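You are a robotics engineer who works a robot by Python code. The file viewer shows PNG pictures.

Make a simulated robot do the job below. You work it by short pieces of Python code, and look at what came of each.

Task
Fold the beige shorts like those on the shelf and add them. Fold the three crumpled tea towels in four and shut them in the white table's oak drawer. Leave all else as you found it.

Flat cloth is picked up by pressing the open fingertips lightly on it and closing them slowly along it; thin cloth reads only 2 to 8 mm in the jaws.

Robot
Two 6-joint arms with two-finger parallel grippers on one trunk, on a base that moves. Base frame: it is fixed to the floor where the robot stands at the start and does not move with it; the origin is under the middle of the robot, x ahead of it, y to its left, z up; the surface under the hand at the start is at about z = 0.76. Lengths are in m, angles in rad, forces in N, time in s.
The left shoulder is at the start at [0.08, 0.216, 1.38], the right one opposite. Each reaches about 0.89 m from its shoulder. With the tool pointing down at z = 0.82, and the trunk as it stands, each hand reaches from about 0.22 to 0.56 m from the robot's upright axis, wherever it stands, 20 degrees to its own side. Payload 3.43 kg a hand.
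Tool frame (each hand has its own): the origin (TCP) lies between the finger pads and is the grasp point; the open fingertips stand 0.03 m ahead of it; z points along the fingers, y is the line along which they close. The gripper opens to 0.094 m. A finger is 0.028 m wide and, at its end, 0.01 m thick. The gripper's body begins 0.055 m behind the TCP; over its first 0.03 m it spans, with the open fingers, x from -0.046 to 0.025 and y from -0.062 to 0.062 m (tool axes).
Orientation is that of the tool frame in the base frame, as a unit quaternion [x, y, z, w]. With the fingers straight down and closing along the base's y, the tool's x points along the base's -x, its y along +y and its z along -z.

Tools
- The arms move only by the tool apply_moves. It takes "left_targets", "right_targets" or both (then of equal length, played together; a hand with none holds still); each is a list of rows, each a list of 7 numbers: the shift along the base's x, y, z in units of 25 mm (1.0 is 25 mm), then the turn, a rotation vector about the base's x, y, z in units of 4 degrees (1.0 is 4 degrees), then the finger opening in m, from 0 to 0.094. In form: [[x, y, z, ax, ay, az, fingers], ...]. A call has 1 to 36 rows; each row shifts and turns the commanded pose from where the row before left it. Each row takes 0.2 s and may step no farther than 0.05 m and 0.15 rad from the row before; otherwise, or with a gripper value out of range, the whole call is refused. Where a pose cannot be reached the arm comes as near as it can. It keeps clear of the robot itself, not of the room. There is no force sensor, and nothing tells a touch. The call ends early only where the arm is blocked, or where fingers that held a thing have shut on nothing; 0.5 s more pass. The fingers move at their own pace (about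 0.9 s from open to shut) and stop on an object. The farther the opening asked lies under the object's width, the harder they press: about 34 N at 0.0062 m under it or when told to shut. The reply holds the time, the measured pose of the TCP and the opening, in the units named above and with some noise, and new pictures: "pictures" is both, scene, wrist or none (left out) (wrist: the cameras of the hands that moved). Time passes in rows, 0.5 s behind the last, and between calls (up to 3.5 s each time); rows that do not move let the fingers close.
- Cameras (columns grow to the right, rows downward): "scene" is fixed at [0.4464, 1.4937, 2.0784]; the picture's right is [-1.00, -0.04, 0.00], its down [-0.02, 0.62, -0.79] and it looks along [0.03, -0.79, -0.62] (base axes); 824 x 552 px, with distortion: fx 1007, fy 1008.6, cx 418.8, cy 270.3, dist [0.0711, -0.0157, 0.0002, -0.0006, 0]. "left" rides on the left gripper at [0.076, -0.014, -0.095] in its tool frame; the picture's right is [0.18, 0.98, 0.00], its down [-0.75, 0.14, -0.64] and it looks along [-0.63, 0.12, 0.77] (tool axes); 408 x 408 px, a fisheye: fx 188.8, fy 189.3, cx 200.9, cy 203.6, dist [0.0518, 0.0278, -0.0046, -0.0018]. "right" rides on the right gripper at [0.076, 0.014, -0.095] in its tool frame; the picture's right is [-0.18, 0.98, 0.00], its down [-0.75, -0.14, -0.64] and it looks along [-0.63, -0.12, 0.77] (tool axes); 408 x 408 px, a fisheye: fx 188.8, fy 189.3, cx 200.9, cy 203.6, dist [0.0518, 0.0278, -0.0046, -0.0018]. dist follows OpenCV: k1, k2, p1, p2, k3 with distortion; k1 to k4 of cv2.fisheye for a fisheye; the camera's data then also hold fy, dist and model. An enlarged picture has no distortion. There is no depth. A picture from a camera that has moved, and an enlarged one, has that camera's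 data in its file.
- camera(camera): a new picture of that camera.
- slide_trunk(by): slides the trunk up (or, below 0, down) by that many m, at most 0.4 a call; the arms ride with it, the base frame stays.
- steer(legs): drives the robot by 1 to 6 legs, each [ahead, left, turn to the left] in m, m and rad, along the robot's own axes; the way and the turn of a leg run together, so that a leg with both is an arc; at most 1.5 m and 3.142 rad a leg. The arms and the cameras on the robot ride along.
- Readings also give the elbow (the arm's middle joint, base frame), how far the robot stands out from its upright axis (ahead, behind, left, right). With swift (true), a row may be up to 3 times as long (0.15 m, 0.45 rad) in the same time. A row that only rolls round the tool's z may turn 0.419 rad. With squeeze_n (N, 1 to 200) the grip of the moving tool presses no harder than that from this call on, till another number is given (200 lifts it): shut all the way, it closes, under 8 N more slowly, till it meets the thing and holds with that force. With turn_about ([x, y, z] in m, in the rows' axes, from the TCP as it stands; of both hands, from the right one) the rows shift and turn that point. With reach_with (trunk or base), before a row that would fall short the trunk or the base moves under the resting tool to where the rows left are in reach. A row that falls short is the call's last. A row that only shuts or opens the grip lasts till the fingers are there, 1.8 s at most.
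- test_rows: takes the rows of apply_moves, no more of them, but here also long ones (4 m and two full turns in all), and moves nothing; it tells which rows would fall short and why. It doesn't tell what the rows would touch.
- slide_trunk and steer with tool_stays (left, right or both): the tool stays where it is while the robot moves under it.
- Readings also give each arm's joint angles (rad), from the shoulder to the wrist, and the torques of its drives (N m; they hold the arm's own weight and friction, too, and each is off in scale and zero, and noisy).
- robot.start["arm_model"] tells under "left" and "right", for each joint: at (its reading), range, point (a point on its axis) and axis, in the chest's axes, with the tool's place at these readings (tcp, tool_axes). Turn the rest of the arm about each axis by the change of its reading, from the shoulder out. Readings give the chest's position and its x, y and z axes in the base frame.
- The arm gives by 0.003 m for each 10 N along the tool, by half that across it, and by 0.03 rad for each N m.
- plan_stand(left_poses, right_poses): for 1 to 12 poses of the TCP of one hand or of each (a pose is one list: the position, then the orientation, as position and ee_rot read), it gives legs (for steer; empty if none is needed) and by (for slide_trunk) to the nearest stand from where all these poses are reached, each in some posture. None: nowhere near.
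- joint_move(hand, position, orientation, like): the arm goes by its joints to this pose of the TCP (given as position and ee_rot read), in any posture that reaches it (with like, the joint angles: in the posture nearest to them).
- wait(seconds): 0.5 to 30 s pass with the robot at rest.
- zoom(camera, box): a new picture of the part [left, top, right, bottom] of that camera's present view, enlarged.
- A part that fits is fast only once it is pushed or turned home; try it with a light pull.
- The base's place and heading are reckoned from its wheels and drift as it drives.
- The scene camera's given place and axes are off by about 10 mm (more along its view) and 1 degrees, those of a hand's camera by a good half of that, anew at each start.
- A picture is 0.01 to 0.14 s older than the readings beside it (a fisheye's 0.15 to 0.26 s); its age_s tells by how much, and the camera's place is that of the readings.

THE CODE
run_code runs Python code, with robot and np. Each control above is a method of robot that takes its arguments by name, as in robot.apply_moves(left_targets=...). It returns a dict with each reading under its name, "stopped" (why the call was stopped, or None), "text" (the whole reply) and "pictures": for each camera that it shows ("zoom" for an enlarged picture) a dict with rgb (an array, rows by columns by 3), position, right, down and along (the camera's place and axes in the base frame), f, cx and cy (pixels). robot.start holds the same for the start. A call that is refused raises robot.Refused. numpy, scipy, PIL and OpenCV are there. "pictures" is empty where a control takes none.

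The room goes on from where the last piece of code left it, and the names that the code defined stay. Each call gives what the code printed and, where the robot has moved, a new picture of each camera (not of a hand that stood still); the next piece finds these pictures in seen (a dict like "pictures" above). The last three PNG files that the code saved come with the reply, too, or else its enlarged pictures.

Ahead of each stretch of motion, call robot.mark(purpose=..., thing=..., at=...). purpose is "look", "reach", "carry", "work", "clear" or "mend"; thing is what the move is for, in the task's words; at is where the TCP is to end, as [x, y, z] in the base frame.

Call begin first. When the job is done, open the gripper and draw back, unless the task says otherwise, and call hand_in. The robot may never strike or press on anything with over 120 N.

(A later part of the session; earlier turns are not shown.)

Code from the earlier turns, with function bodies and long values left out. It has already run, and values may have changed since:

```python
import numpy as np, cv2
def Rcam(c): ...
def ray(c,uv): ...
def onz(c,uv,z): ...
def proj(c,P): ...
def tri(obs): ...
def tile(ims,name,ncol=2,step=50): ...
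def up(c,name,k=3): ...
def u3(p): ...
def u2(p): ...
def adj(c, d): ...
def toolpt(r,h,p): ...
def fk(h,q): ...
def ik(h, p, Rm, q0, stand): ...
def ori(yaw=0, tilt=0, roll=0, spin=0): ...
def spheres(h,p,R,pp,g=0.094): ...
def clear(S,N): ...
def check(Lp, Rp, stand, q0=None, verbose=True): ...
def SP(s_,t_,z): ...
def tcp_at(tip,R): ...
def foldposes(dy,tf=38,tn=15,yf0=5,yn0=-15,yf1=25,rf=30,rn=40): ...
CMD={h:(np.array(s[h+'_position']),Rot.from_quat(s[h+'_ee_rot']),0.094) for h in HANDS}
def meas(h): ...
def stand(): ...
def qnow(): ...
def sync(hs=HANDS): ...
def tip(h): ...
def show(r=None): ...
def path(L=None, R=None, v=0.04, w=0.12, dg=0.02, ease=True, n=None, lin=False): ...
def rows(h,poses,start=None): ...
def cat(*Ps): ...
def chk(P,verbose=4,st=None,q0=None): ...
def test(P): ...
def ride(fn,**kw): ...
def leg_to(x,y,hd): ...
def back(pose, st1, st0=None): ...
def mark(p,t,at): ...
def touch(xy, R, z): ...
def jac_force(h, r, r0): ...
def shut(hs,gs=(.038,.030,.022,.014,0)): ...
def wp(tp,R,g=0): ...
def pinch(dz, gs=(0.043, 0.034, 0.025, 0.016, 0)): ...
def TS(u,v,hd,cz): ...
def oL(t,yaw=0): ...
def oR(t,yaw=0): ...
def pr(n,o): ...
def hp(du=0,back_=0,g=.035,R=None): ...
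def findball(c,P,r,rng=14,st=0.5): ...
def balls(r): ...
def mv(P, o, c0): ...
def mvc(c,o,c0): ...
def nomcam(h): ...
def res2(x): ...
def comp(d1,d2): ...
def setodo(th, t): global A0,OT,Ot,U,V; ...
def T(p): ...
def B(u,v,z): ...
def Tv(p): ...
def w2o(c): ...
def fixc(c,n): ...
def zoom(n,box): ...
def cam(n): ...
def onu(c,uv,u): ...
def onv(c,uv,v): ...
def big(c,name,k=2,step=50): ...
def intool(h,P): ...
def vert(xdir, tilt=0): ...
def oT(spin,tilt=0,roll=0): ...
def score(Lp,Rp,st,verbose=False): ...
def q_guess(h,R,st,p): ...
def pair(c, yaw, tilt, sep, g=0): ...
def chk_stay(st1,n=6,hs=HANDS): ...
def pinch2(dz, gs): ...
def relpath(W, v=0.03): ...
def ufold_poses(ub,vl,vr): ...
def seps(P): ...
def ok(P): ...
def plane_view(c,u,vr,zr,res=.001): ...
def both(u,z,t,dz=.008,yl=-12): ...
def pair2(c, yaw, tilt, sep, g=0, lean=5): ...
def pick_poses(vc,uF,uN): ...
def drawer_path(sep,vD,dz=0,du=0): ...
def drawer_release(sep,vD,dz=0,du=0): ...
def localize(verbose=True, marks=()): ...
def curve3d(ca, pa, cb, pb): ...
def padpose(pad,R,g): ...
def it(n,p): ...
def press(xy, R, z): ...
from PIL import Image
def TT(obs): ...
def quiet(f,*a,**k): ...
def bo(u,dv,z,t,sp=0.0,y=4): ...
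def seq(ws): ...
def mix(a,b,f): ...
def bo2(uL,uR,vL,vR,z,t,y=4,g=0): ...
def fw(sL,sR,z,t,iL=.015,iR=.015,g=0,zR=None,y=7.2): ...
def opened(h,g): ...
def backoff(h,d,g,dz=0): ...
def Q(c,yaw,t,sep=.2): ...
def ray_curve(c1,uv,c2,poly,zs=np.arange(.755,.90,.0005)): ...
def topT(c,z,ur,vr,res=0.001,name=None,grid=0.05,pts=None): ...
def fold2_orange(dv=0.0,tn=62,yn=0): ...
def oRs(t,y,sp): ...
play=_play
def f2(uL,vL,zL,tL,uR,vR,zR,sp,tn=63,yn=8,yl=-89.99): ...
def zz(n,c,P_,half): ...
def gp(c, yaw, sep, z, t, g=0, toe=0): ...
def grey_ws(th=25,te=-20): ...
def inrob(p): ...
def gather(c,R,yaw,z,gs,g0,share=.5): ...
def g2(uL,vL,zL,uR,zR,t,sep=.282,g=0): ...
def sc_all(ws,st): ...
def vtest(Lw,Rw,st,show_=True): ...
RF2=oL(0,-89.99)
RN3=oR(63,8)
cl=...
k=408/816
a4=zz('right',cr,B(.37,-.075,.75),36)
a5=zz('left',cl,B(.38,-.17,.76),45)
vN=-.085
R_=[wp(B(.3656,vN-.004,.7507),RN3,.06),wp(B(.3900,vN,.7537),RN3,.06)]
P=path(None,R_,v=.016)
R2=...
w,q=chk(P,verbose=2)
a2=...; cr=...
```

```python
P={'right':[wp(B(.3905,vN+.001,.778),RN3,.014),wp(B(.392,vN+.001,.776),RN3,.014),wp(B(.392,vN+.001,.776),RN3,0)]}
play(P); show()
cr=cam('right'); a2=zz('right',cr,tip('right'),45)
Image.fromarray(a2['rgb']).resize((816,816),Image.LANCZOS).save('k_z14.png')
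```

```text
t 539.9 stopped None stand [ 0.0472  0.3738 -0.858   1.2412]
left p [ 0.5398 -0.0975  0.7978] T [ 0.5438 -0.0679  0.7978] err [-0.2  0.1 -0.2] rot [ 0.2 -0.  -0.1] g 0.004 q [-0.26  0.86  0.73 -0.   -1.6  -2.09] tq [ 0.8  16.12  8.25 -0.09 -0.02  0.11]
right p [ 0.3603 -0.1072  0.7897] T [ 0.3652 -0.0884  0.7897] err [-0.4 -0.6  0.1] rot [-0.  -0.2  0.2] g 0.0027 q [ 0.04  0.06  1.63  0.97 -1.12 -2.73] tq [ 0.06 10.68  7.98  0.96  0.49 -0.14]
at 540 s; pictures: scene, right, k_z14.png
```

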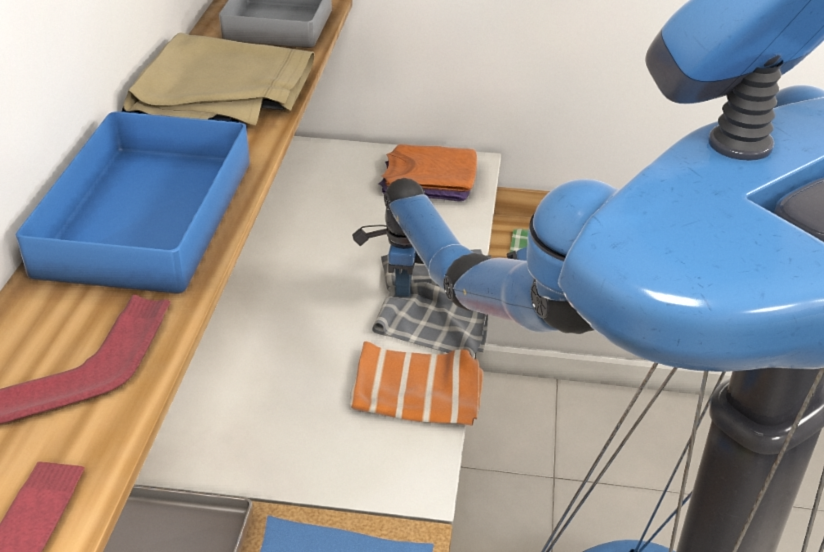

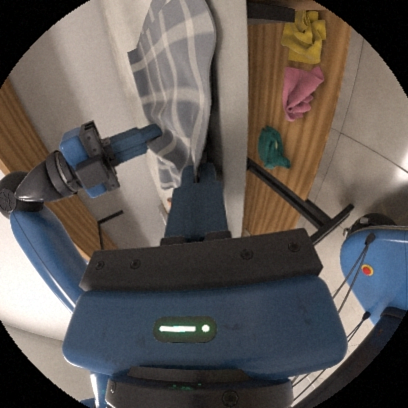

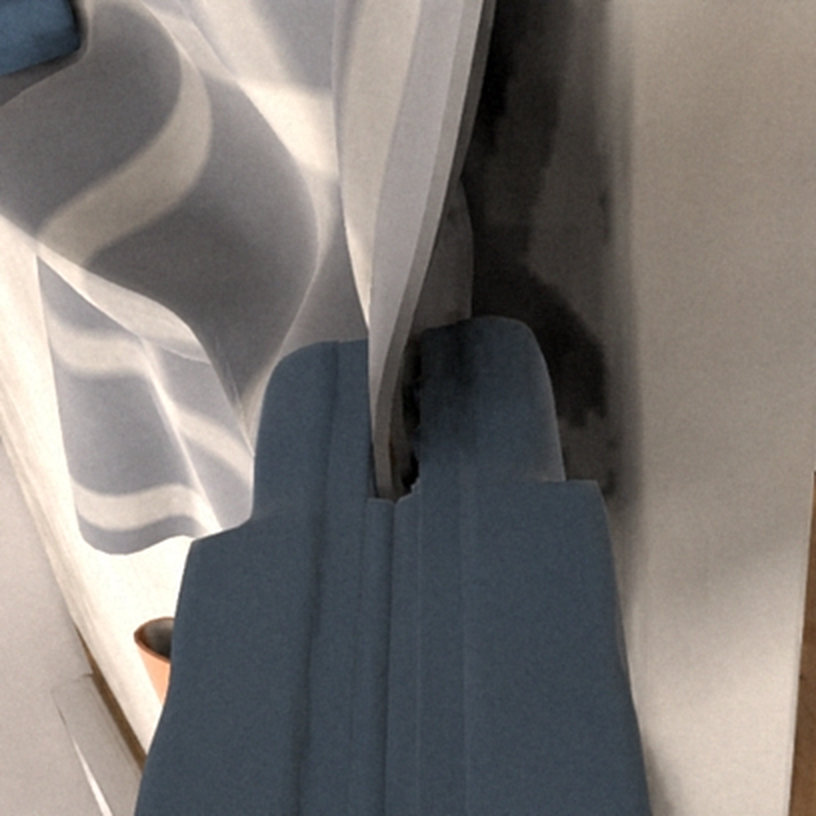

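```python
mark('work','grey tea towel',B(.47,.06,.92))
ws=[f2(.560,-.056,.805,0,.386,-.074,.818,-84,61),f2(.563,-.018,.858,12,.384,-.030,.875,-68,59,6),f2(.562,.03,.895,30,.383,.024,.917,-57,58,6)]
L_,R_=seq(ws); P=path(L_,R_,v=.022)
w,q=chk(P,verbose=3)
if w>0 and ok(P):
    play(P); show()
    cr=cam('right'); cl=cam('left')
    a2=zz('right',cr,tip('right'),130); a3=zz('left',cl,tip('left'),120)
    Image.fromarray(np.hstack([a2['rgb'],a3['rgb']])).resize((1600,800),Image.LANCZOS).save('k_z15.png')
    zs=zoom('scene',[330,250,520,430]); Image.fromarray(zs['rgb']).save('k_z16.png')
```

```text
0 l e0.000 q[-0.24  0.86  0.75 -0.   -1.61 -2.1 ] dq0.02 m0.40 (0.033, 'grey', 'finger') | r e0.000 q[ 0.02  0.06  1.66  0.94 -1.12 -2.67] dq0.06 m0.33 (0.039, 'grey', 'finger') | arms 0.144 body/finger
 3 l e0.000 q[-0.19  0.77  1.09  0.04 -1.79 -2.15] dq0.18 m0.21 (0.083, 'grey', 'finger') | r e0.000 q[-0.02  0.04  1.89  0.81 -1.23 -2.26] dq0.16 m0.67 (0.088, 'grey', 'finger') | arms 0.158 body/finger
 6 l e0.000 q[-0.09  0.58  1.54  0.2  -1.88 -2.17] dq0.14 m0.13 (0.124, 'grey', 'finger') | r e0.000 q[-0.13 -0.    2.11  0.66 -1.31 -1.8 ] dq0.13 m0.46 (0.134, 'grey', 'finger') | arms 0.161 body/finger
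 9 l e0.000 q[ 0.03  0.44  1.81  0.38 -1.84 -2.19] dq0.04 m0.16 (0.114, 'table', 'upper') | r e0.000 q[-0.24 -0.02  2.24  0.56 -1.36 -1.52] dq0.05 m0.33 (0.164, 'grey', 'finger') | arms 0.162 body/finger
rows 10 worst 0.019
t 542.4 stopped None stand [ 0.0472  0.3738 -0.858   1.2412]
left p [0.5633 0.0145 0.9215] T [0.5605 0.0453 0.9215] err [-1.5  0.4  0.5] rot [ 0.1  0.1 -0. ] g 0.0038 q [ 0.01  0.43  1.82  0.38 -1.85 -2.18] tq [ 0.69 12.26  7.58 -0.01  0.7   0.08]
right p [0.3591 0.0025 0.9327] T [0.3574 0.0211 0.9327] err [-0.3 -0.3 -0.2] rot [-0.3 -0.   0.2] g 0.0027 q [-0.22 -0.03  2.25  0.57 -1.36 -1.53] tq [ 0.95  8.18  7.05  0.64  0.86 -0.08]
at 544 s; pictures: scene, right, left, k_z15.png, k_z16.png
```

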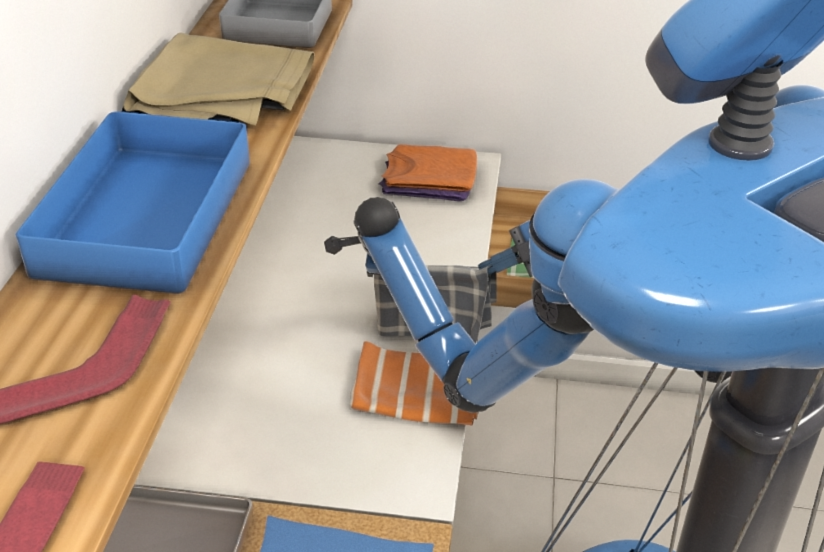

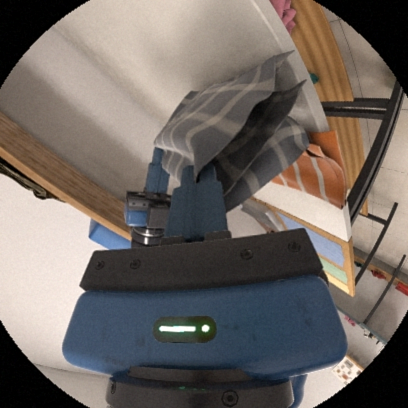

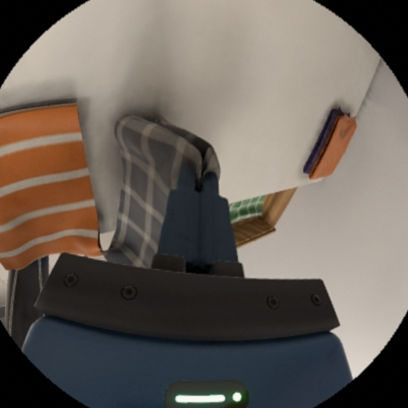

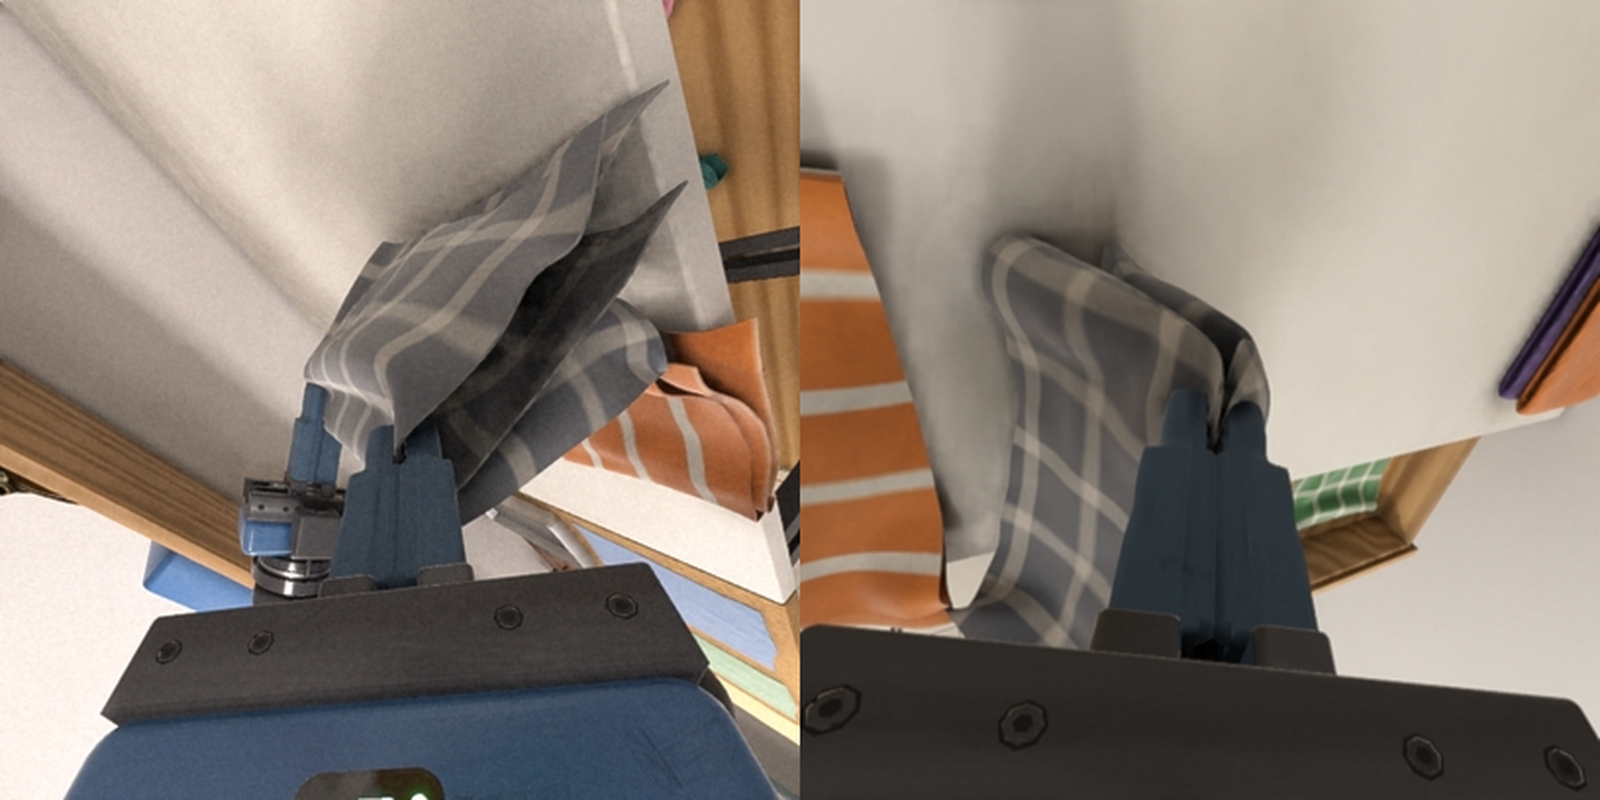

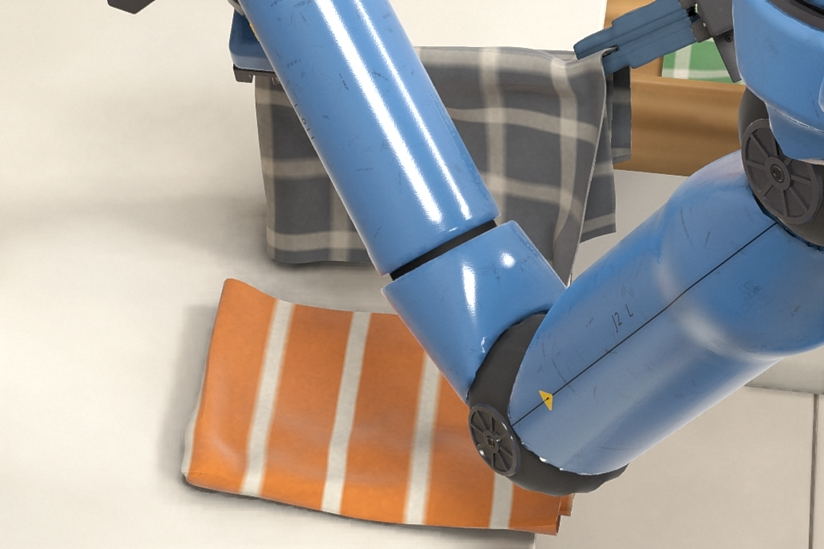

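```python
k=408/800
print('far-left',TT([(zs,(268,262)),(a3,((990-800)*k,245*k))]))
print('far-right',TT([(a2,(383*k,242*k)),(a3,((1110-800)*k,245*k))]))
print('near right top',TT([(a2,(668*k,82*k)),(zs,(630,160))]))
print('near right low',TT([(a2,(687*k,182*k)),(zs,(615,232))]))
print('link',TT([(a2,(664*k,370*k)),(a3,((950-800)*k,606*k))]))
print('orange far right corner',TT([(zs,(228,279)),(a3,((842-800)*k,173*k))]))
print(T(tip('left')),T(tip('right')))
a4=zz('right',cr,B(.385,.10,.775),42); Image.fromarray(a4['rgb']).resize((816,816),Image.LANCZOS).save('k_z17.png')
```

```text
far-left (array([0.5737, 0.0671, 0.7645]), array([0.0002, 0.0002]))
far-right (array([0.5804, 0.0073, 0.7712]), array([0.0103, 0.0103]))
near right top (array([ 0.3433, -0.0114,  0.8067]), array([0.009, 0.009]))
near right low (array([0.3536, 0.0279, 0.7835]), array([0.0024, 0.0024]))
link (array([0.3797, 0.1131, 0.7904]), array([0.0005, 0.0005]))
orange far right corner (array([0.5948, 0.1096, 0.7838]), array([0.0029, 0.0029]))
[0.5604 0.0304 0.8955] [0.3827 0.0238 0.9168]
at 544 s; pictures: k_z17.png
```

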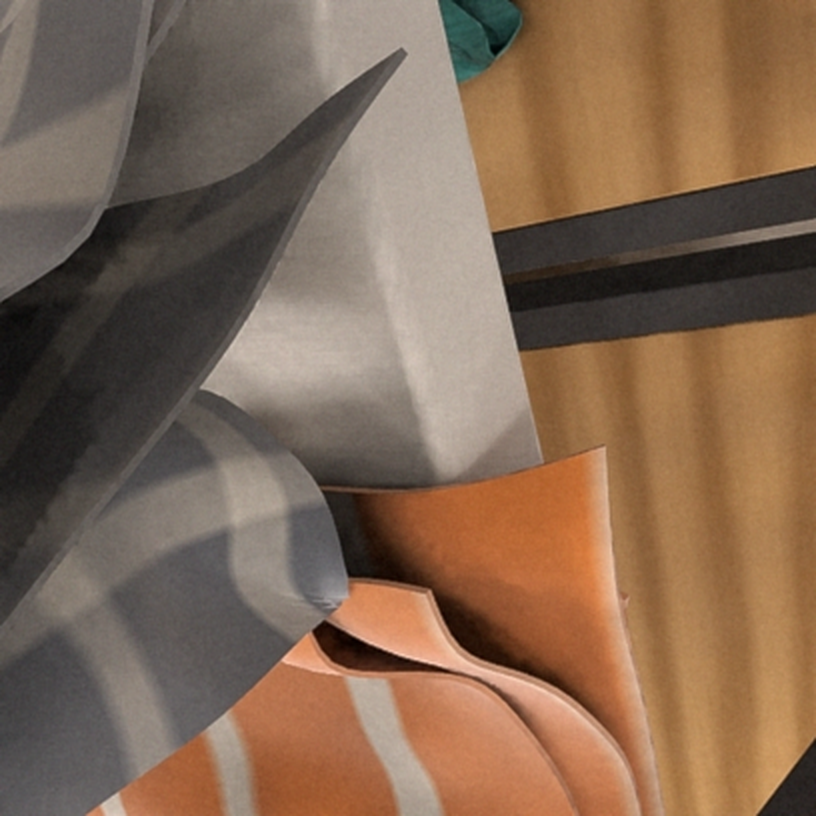

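```python
ws=[f2(.561,.055,.906,45,.383,.052,.925,-55,58,6),f2(.561,.082,.906,59,.383,.084,.926,-57,58,6)]
L_,R_=seq(ws); P=path(L_,R_,v=.02,w=.11)
w,q=chk(P,verbose=3)
if w>0 and ok(P):
    play(P); show()
    cr=cam('right'); cl=cam('left')
    a2=zz('right',cr,tip('right'),130); a3=zz('left',cl,tip('left'),140)
    Image.fromarray(np.hstack([a2['rgb'],a3['rgb']])).resize((1600,800),Image.LANCZOS).save('k_z18.png')
    zs=zoom('scene',[330,250,520,430]); Image.fromarray(zs['rgb']).save('k_z19.png')
```

```text
0 l e0.000 q[ 0.04  0.42  1.84  0.41 -1.82 -2.19] dq0.03 m0.18 (0.11, 'table', 'upper') | r e0.000 q[-0.25 -0.02  2.25  0.55 -1.36 -1.5 ] dq0.03 m0.32 (0.166, 'grey', 'finger') | arms 0.162 body/finger
 3 l e0.000 q[ 0.17  0.26  1.97  0.64 -1.65 -2.27] dq0.08 m0.36 (0.092, 'table', 'upper') | r e0.000 q[-0.33 -0.04  2.3   0.49 -1.35 -1.41] dq0.03 m0.27 (0.179, 'grey', 'finger') | arms 0.166 body/finger
 6 l e0.000 q[ 0.29  0.14  2.    0.85 -1.49 -2.4 ] dq0.04 m0.51 (0.091, 'table', 'upper') | r e0.000 q[-0.42 -0.07  2.33  0.42 -1.32 -1.37] dq0.02 m0.23 (0.19, 'grey', 'finger') | arms 0.167 body/finger
rows 7 worst 0.027
t 546.3 stopped None stand [ 0.0472  0.3738 -0.858   1.2412]
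left p [0.5666 0.0767 0.9213] T [0.5601 0.1076 0.9213] err [-0.9 -0.  -0.2] rot [0.  0.1 0.1] g 0.0038 q [ 0.28  0.13  2.01  0.84 -1.49 -2.39] tq [1.22 8.79 8.12 0.53 1.06 0.04]
right p [0.3631 0.0617 0.9416] T [0.3578 0.0804 0.9416] err [ 0.1 -0.9 -0.3] rot [ 0.1 -0.1  0.2] g 0.0027 q [-0.4  -0.08  2.34  0.43 -1.33 -1.38] tq [ 0.77  6.94  7.2   0.56  0.91 -0.07]
at 547 s; pictures: scene, right, left, k_z18.png, k_z19.png
```

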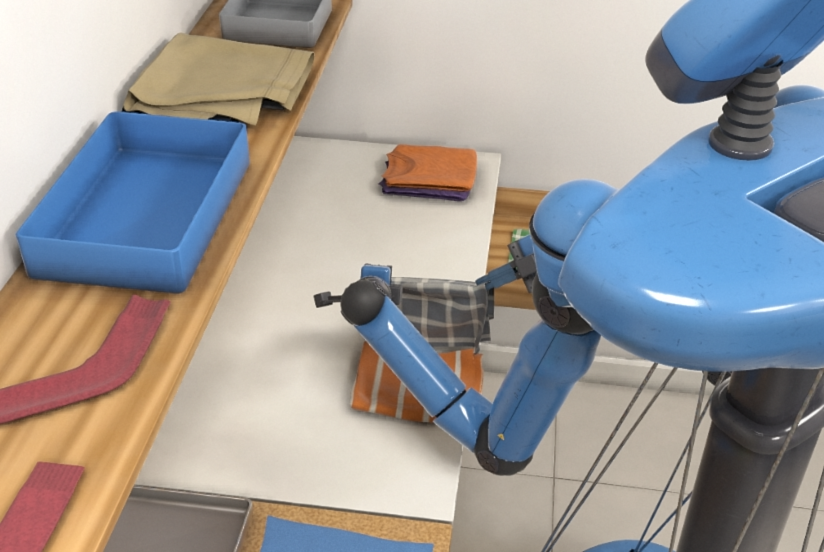

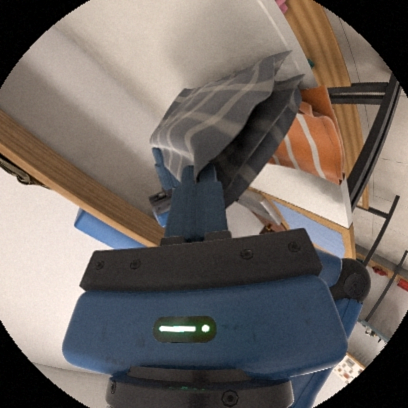

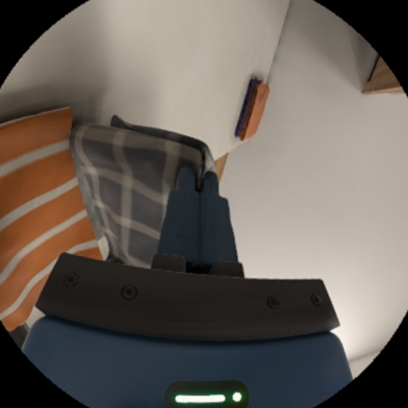

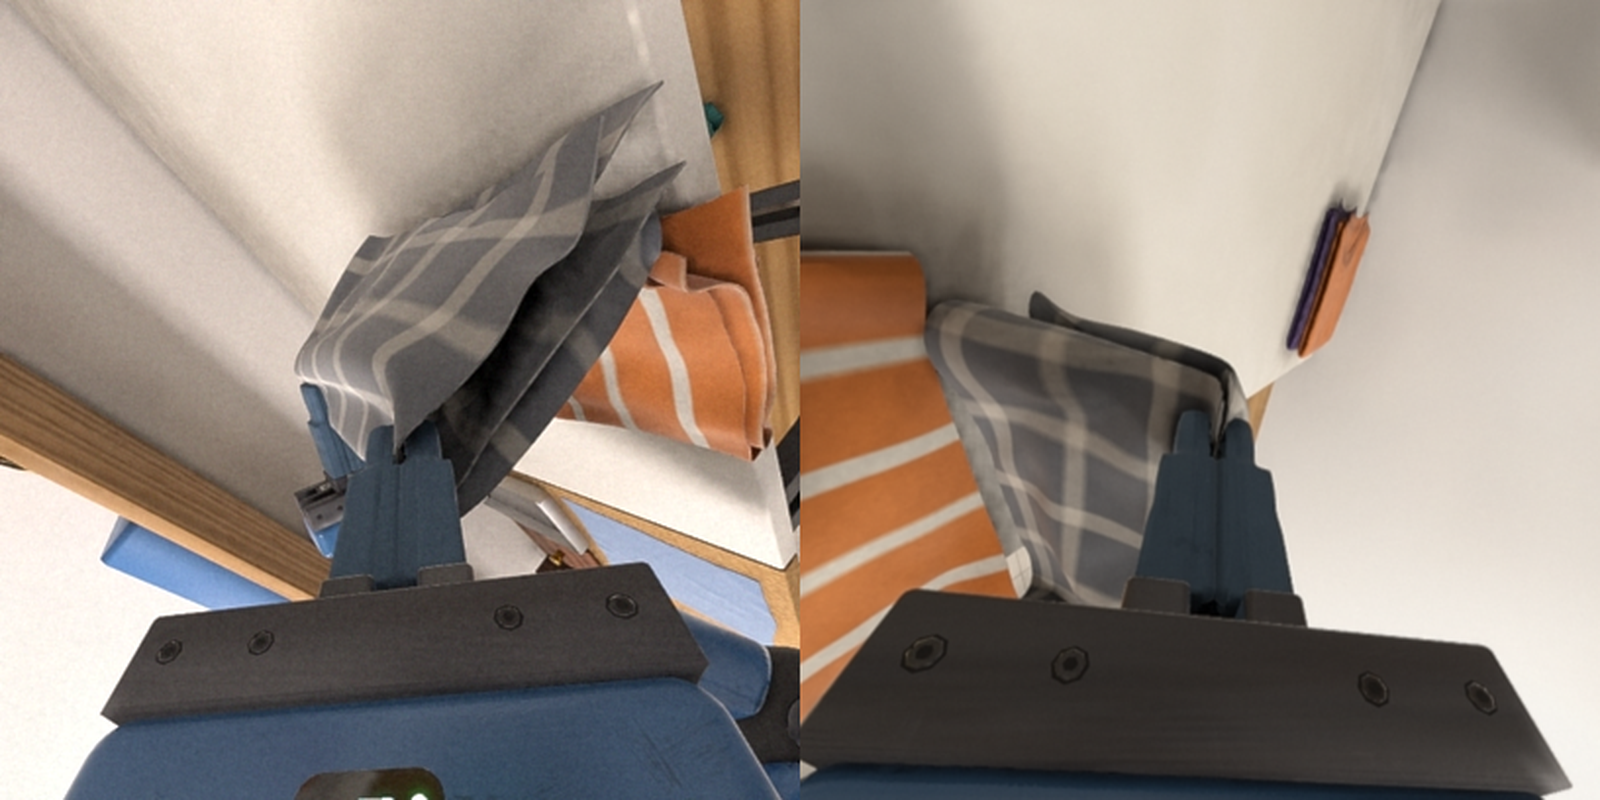

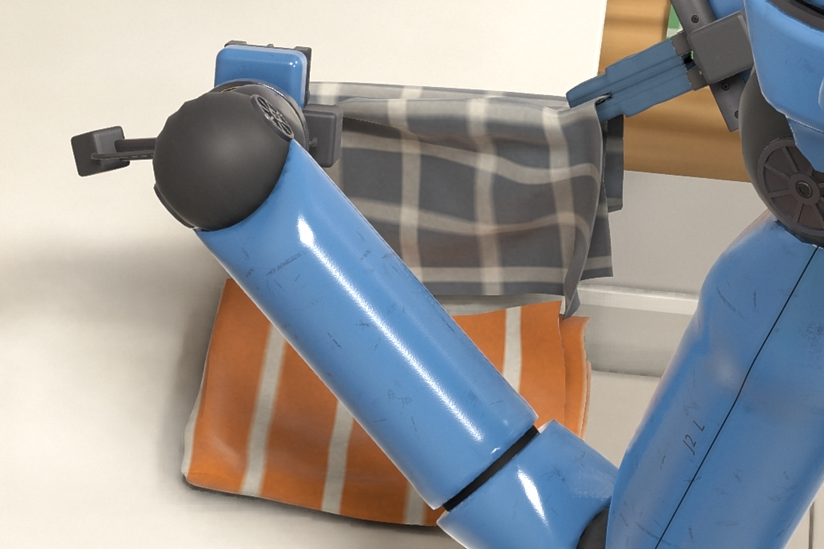

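```python
k=408/800
for z_ in (.765,.772,.78):
    print(z_,'far-left',np.round(T(np.ravel(onz(a3,((928-800)*k,312*k),z_))),3),'far-right',np.round(T(np.ravel(onz(a3,((1036-800)*k,292*k),z_))),3))
print('far-right',TT([(a2,(367*k,237*k)),(a3,((1036-800)*k,292*k))]))
poly=[((x-800)*k,y*k) for x,y in [(928,335),(950,395),(975,455),(1005,520),(1030,570)]]
for uv in [(425,295),(490,294),(555,294)]:
    print(uv,ray_curve(zs,uv,a3,poly))
a4=zz('left',cl,B(.53,.10,.775),50); Image.fromarray(a4['rgb']).resize((816,816),Image.LANCZOS).save('k_z20.png')
a5=zz('right',cr,B(.385,.10,.775),42); Image.fromarray(a5['rgb']).resize((816,816),Image.LANCZOS).save('k_z21.png')
```

```text
0.765 far-left [0.57  0.105 0.765] far-right [0.575 0.049 0.765]
0.772 far-left [0.573 0.108 0.772] far-right [0.577 0.054 0.772]
0.78 far-left [0.575 0.112 0.78 ] far-right [0.58 0.06 0.78]
far-right (array([0.5827, 0.054 , 0.7854]), array([0.0087, 0.0087]))
(425, 295) (array([0.4679, 0.1082, 0.7875]), np.float64(0.0))
(490, 294) (array([0.4278, 0.1039, 0.79  ]), np.float64(0.0))
(555, 294) (array([0.388 , 0.0956, 0.788 ]), np.float64(2.1))
at 547 s; pictures: k_z20.png, k_z21.png
```

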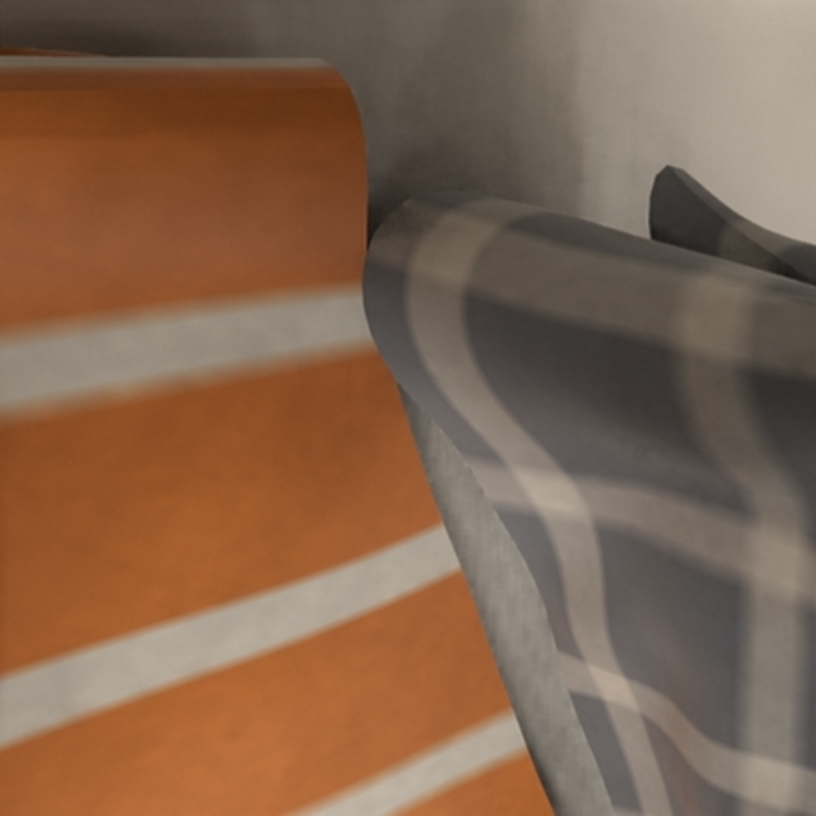

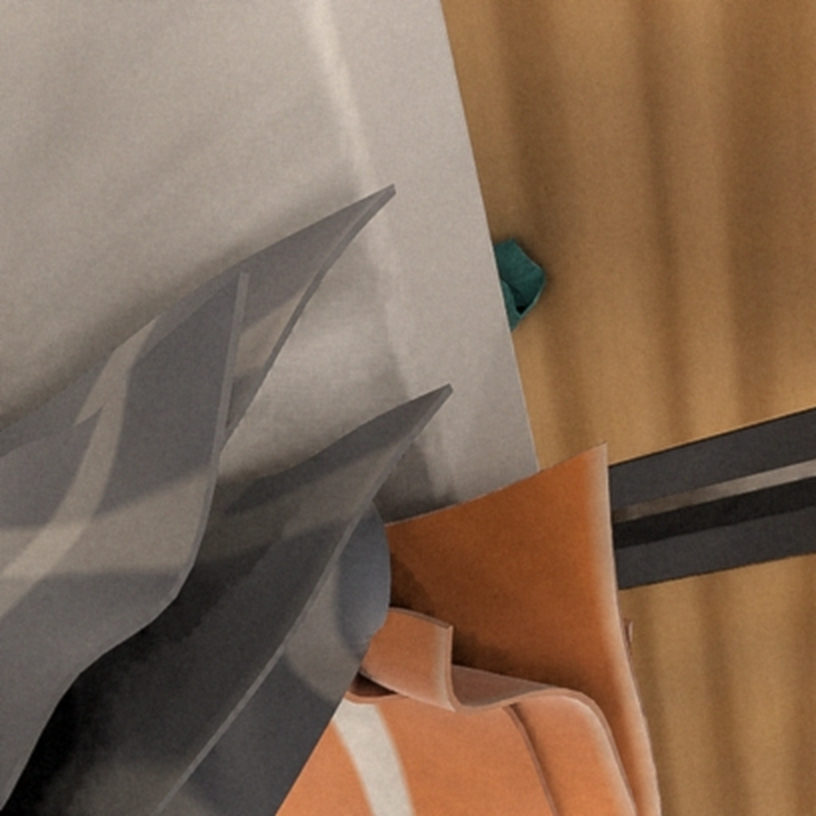

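```python
mark('work','grey tea towel',B(.475,.245,.80))
ws=[f2(.562,.112,.898,59,.384,.117,.918,-62,59,6),f2(.563,.15,.891,58,.385,.158,.905,-68,60,7),f2(.564,.19,.871,53,.385,.2,.879,-77,62,8,-89)]
ws2=[f2(.565,.223,.838,46,.386,.234,.842,-86,63,9,-88),f2(.566,.240,.797,42,.386,.251,.802,-90,63,9,-87)]
L2,R2=seq(ws+ws2); Pall=path(L2,R2,v=.024,w=.12); w2,_=chk(Pall,verbose=4); print(ok(Pall))
L_,R_=seq(ws); P=path(L_,R_,v=.022,w=.12)
if w2>0 and ok(P):
    play(P); show()
    cr=cam('right'); cl=cam('left')
    a2=zz('right',cr,tip('right'),140); a3=zz('left',cl,tip('left'),140)
    Image.fromarray(np.hstack([a2['rgb'],a3['rgb']])).resize((1600,800),Image.LANCZOS).save('k_z22.png')
    zs=zoom('scene',[330,270,520,450]); Image.fromarray(zs['rgb']).save('k_z23.png')
```

```text
0 l e0.000 q[ 0.31  0.13  2.01  0.86 -1.5  -2.42] dq0.03 m0.50 (0.091, 'table', 'upper') | r e0.000 q[-0.45 -0.09  2.34  0.39 -1.3  -1.38] dq0.05 m0.23 (0.19, 'table', 'body') | arms 0.167 body/finger
 4 l e0.000 q[ 0.49  0.05  2.07  0.91 -1.65 -2.52] dq0.05 m0.36 (0.099, 'table', 'upper') | r e0.000 q[-0.74 -0.2   2.31  0.19 -1.06 -1.44] dq0.08 m0.26 (0.158, 'table', 'body') | arms 0.165 body/finger
 8 l e0.000 q[ 0.58 -0.01  2.06  0.76 -1.74 -2.63] dq0.04 m0.26 (0.083, 'table', 'body') | r e0.000 q[-0.96 -0.26  2.12 -0.01 -0.76 -1.51] dq0.07 m0.45 (0.1, 'table', 'finger') | arms 0.129 upper/body
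10 l e0.000 q[ 0.59 -0.03  2.02  0.71 -1.71 -2.67] dq0.02 m0.30 (0.059, 'table', 'body') | r e0.000 q[-1.   -0.26  2.04 -0.07 -0.67 -1.49] dq0.03 m0.53 (0.074, 'table', 'finger') | arms 0.122 upper/body
rows 11 worst 0.034
True
t 549.3 stopped None stand [ 0.0472  0.3738 -0.858   1.2412]
left p [0.5758 0.1832 0.889 ] T [0.5628 0.2145 0.889 ] err [-0.7  0.6 -0.1] rot [ 0.  -0.1 -0.1] g 0.0038 q [ 0.52  0.02  2.1   0.88 -1.69 -2.54] tq [0.84 6.77 8.2  0.52 0.94 0.09]
right p [0.3709 0.1771 0.8929] T [0.3587 0.1961 0.8929] err [-0.1 -0.2 -0.2] rot [-0.1 -0.1  0.1] g 0.0027 q [-0.81 -0.24  2.28  0.13 -0.96 -1.48] tq [-0.43  5.34  8.41  0.15  0.95 -0.04]
at 549 s; pictures: scene, right, left, k_z22.png, k_z23.png
```

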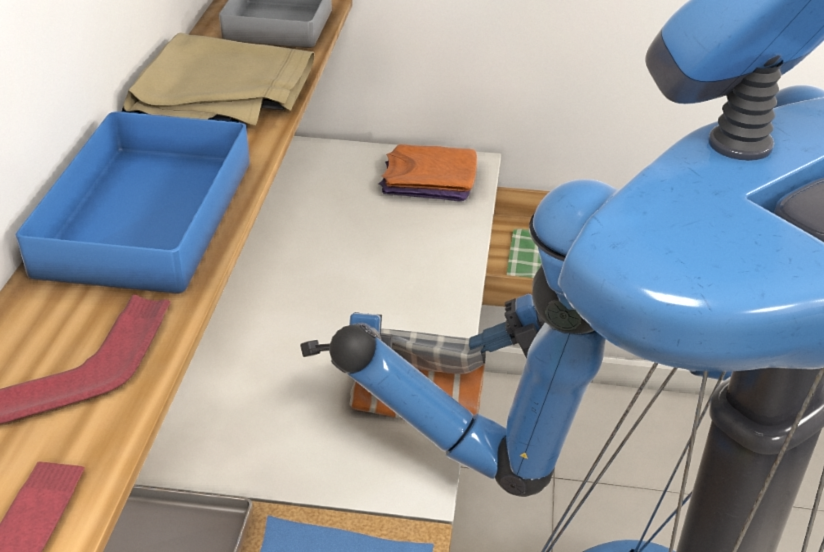

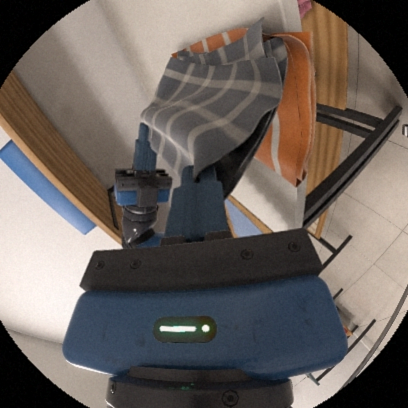

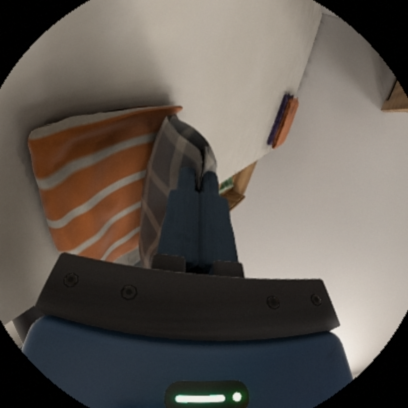

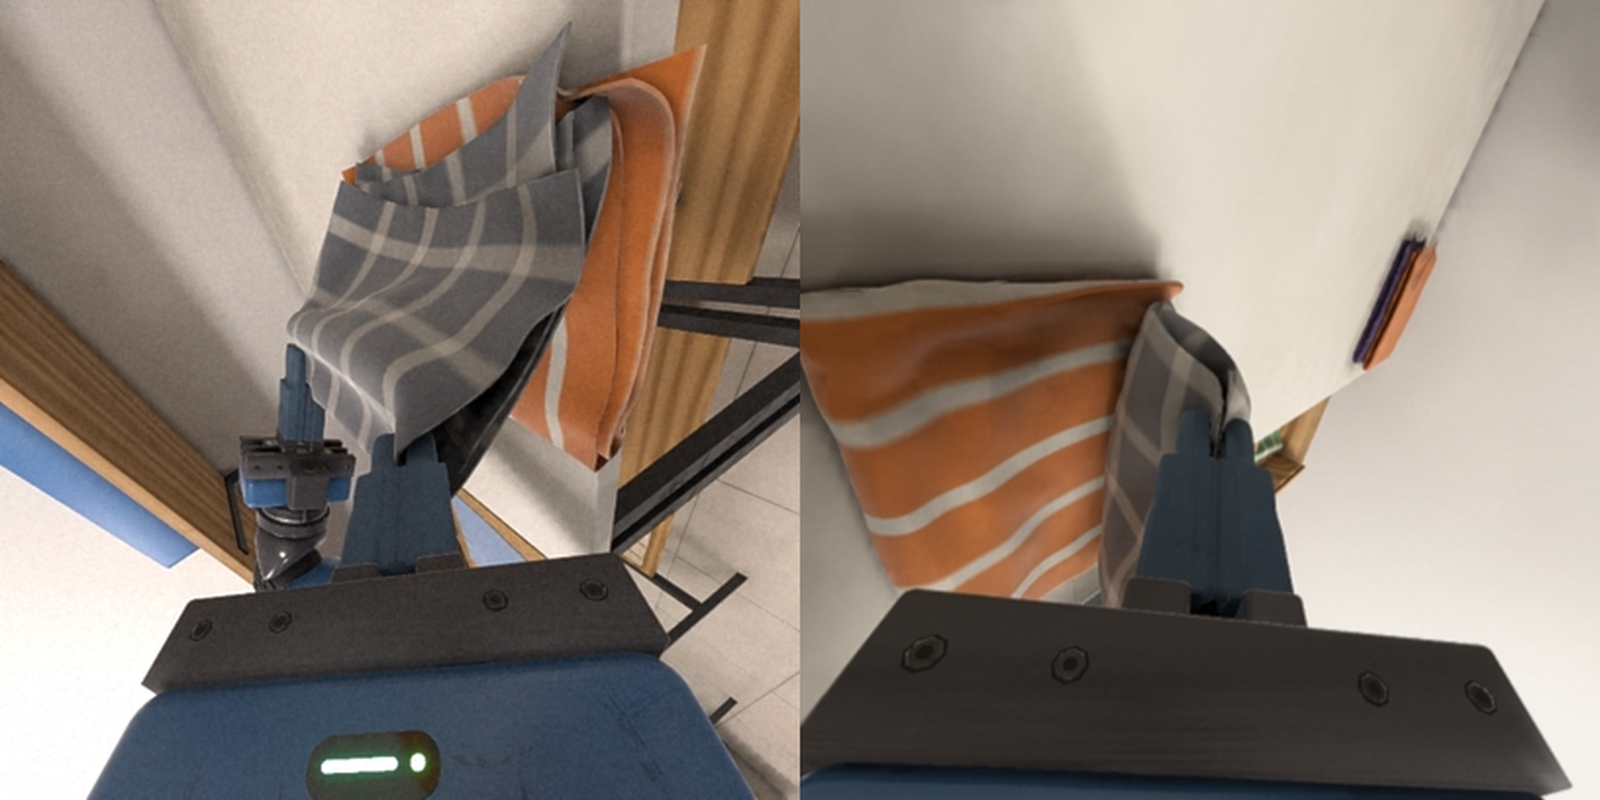

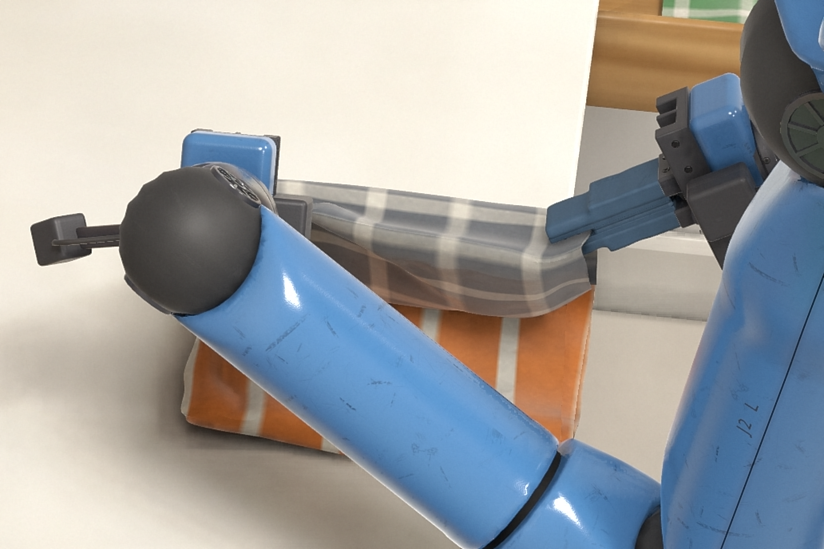

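```python
a5=zz('right',cr,B(.39,.125,.785),55); Image.fromarray(a5['rgb']).resize((1000,1000),Image.LANCZOS).save('k_z24.png')
k=408/800
for nm,px,z_ in [('top near corner',(578,168),.795),('2nd near corner',(570,22),.79),('far top',(342,182),.785),('orange far',(343,172),.78),('orange edge mid',(440,104),.772),('2nd mid',(450,157),.776),('top mid',(450,207),.785)]:
    print(nm,np.round(T(np.ravel(onz(a2,(px[0]*k,px[1]*k),z_))),3))
```

```text
top near corner [0.364 0.13  0.795]
2nd near corner [0.372 0.1   0.79 ]
far top [0.58  0.111 0.785]
orange far [0.584 0.106 0.78 ]
orange edge mid [0.463 0.101 0.772]
2nd mid [0.457 0.119 0.776]
top mid [0.452 0.136 0.785]
at 549 s; pictures: k_z24.png
```

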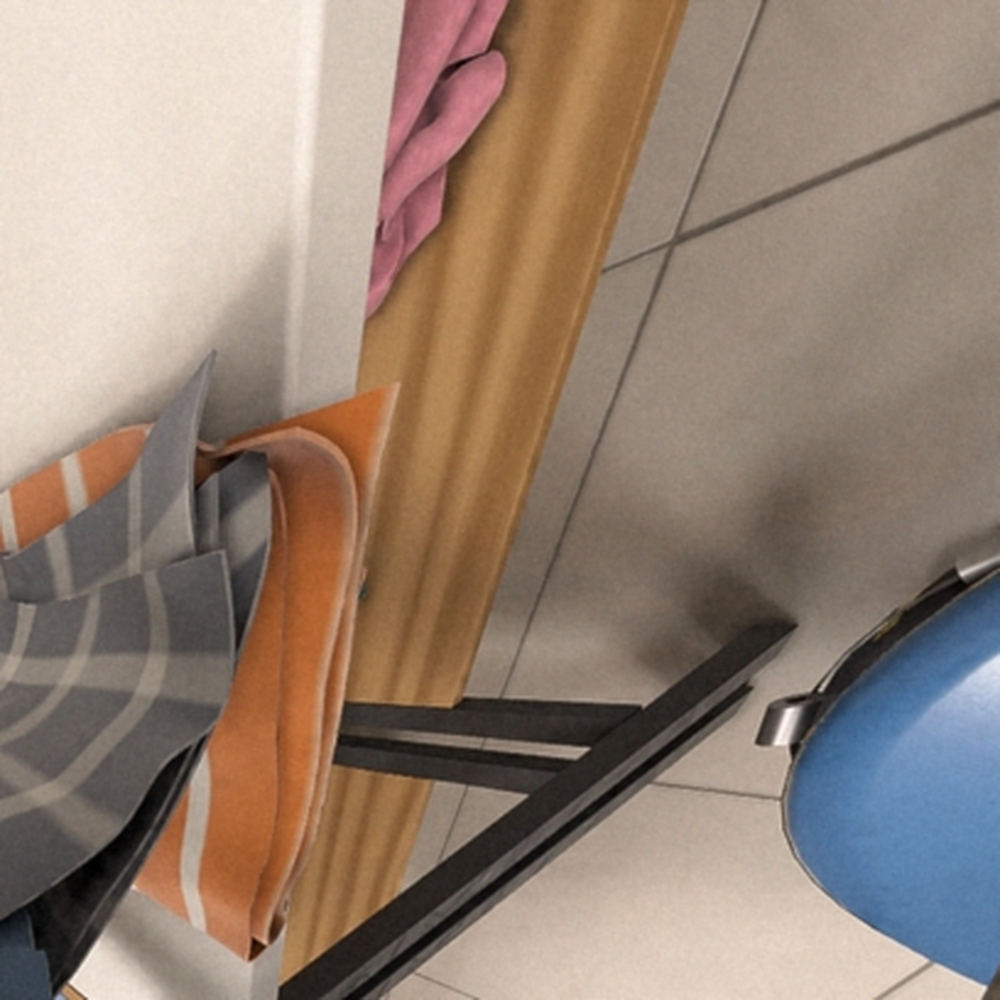

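```python
ws2=[f2(.564,.218,.838,47,.384,.229,.842,-86,63,9,-88),f2(.565,.236,.800,42,.384,.247,.803,-90,63,9,-87)]
L_,R_=seq(ws2); P=path(L_,R_,v=.02,w=.12)
w,_=chk(P,verbose=100)
if w>0 and ok(P):
    play(P); show()
    cr=cam('right'); cl=cam('left')
    a2=zz('right',cr,tip('right'),170); a3=zz('left',cl,tip('left'),140)
    Image.fromarray(np.hstack([a2['rgb'],a3['rgb']])).resize((1600,800),Image.LANCZOS).save('k_z25.png')
    zs=zoom('scene',[330,290,520,470]); Image.fromarray(zs['rgb']).save('k_z26.png')
```

```text
0 l e0.000 q[ 0.54  0.02  2.08  0.87 -1.7  -2.55] dq0.02 m0.31 (0.103, 'table', 'upper') | r e0.000 q[-0.84 -0.23  2.25  0.11 -0.94 -1.48] dq0.03 m0.31 (0.139, 'table', 'body') | arms 0.161 upper/body
 6 l e0.000 q[ 0.57 -0.03  2.02  0.71 -1.71 -2.66] dq0.01 m0.30 (0.062, 'table', 'body') | r e0.000 q[-0.99 -0.27  2.04 -0.05 -0.67 -1.52] dq0.02 m0.52 (0.076, 'table', 'finger') | arms 0.125 upper/body
rows 7 worst 0.042
t 551.2 stopped None stand [ 0.0472  0.3738 -0.858   1.2412]
left p [0.5784 0.2254 0.8216] T [0.5629 0.2568 0.8216] err [-1.   0.8 -0.7] rot [ 0.1  0.2 -0.2] g 0.0038 q [ 0.57 -0.04  2.04  0.71 -1.71 -2.66] tq [0.28 6.53 8.51 0.34 0.64 0.14]
right p [0.3728 0.2237 0.8162] T [0.3578 0.2427 0.8162] err [ 0.2 -0.1 -0.4] rot [ 0.2 -0.1  0.1] g 0.0027 q [-0.99 -0.29  2.06 -0.04 -0.66 -1.52] tq [-0.43  4.91  8.2  -0.01  1.13 -0.08]
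at 551 s; pictures: scene, right, left, k_z25.png, k_z26.png
```

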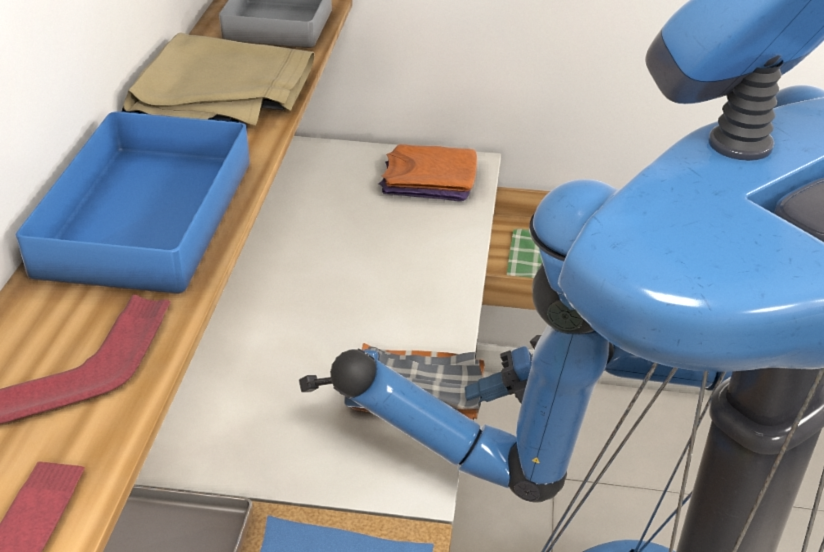

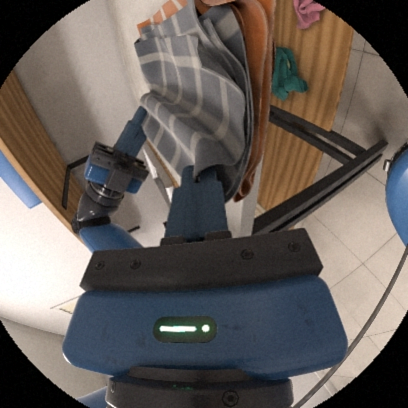

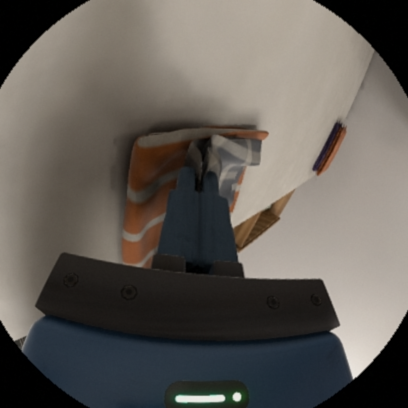

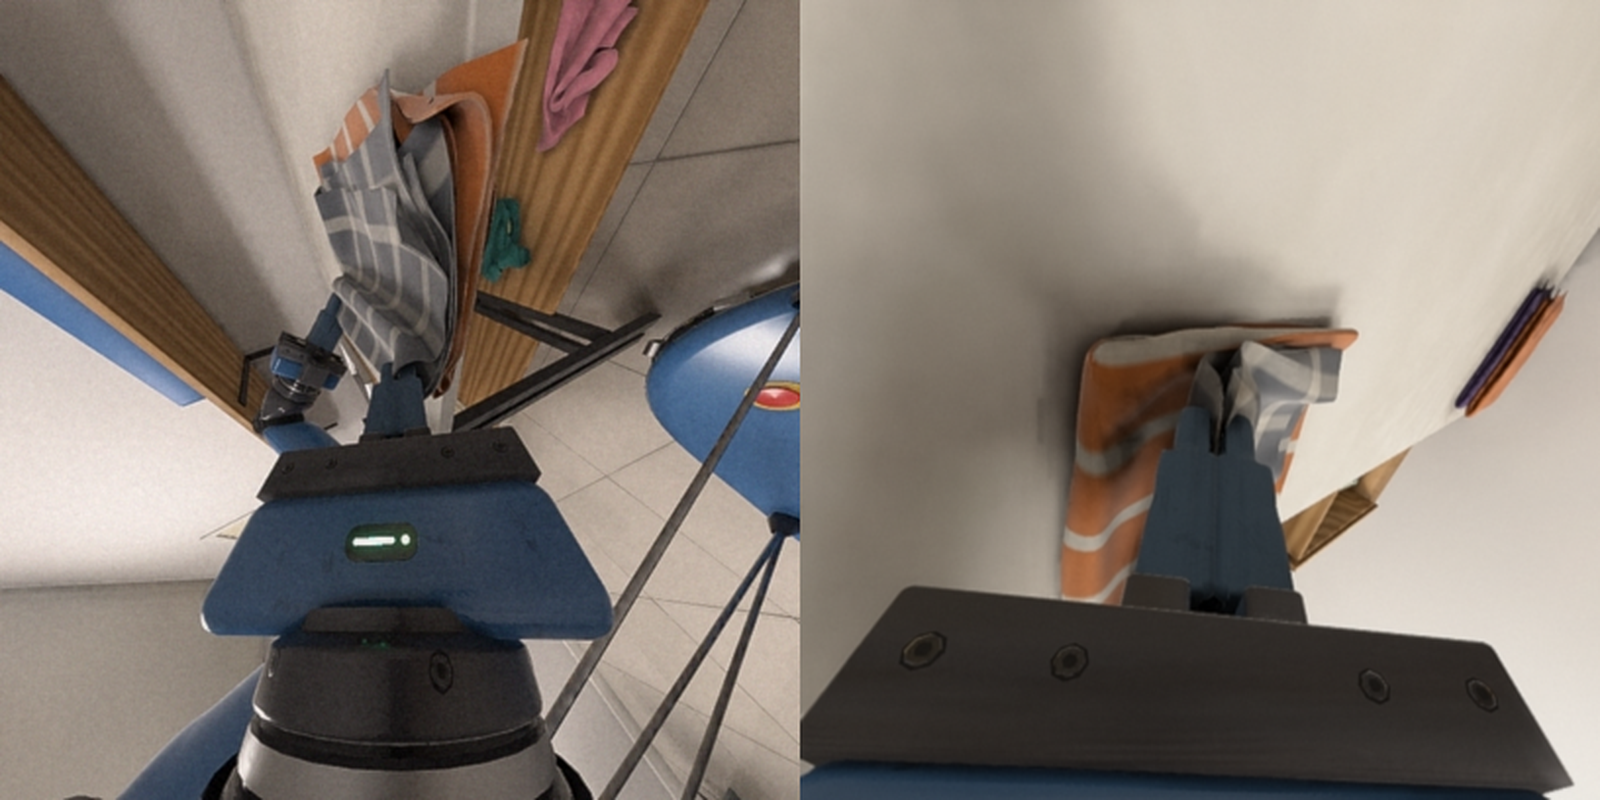

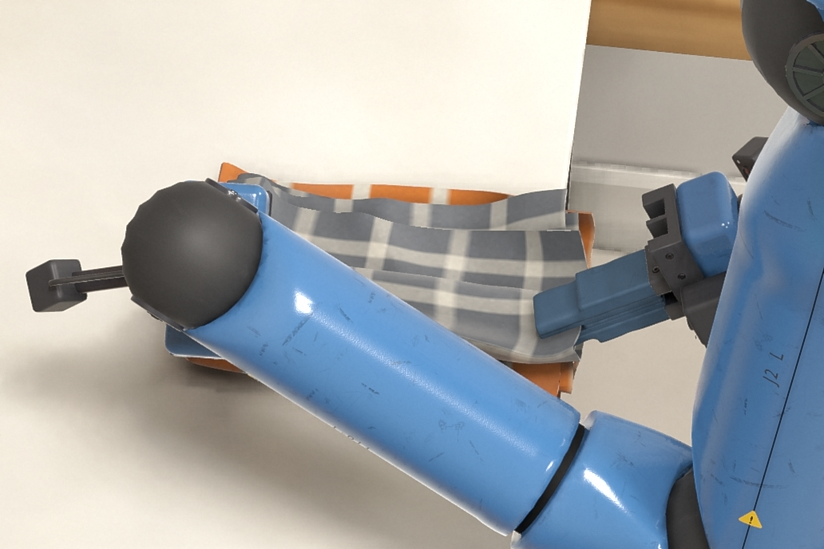

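```python
a5=zz('right',cr,B(.40,.185,.79),100); Image.fromarray(a5['rgb']).resize((1000,1000),Image.LANCZOS).save('k_z27.png')
a6=zz('left',cl,B(.56,.18,.79),70); Image.fromarray(a6['rgb']).resize((1000,1000),Image.LANCZOS).save('k_z28.png')
z7=zoom('scene',[355,335,495,425]); Image.fromarray(z7['rgb']).resize((1236,828),Image.LANCZOS).save('k_z29.png')
```

```text
at 551 s; pictures: k_z27.png, k_z28.png, k_z29.png
```

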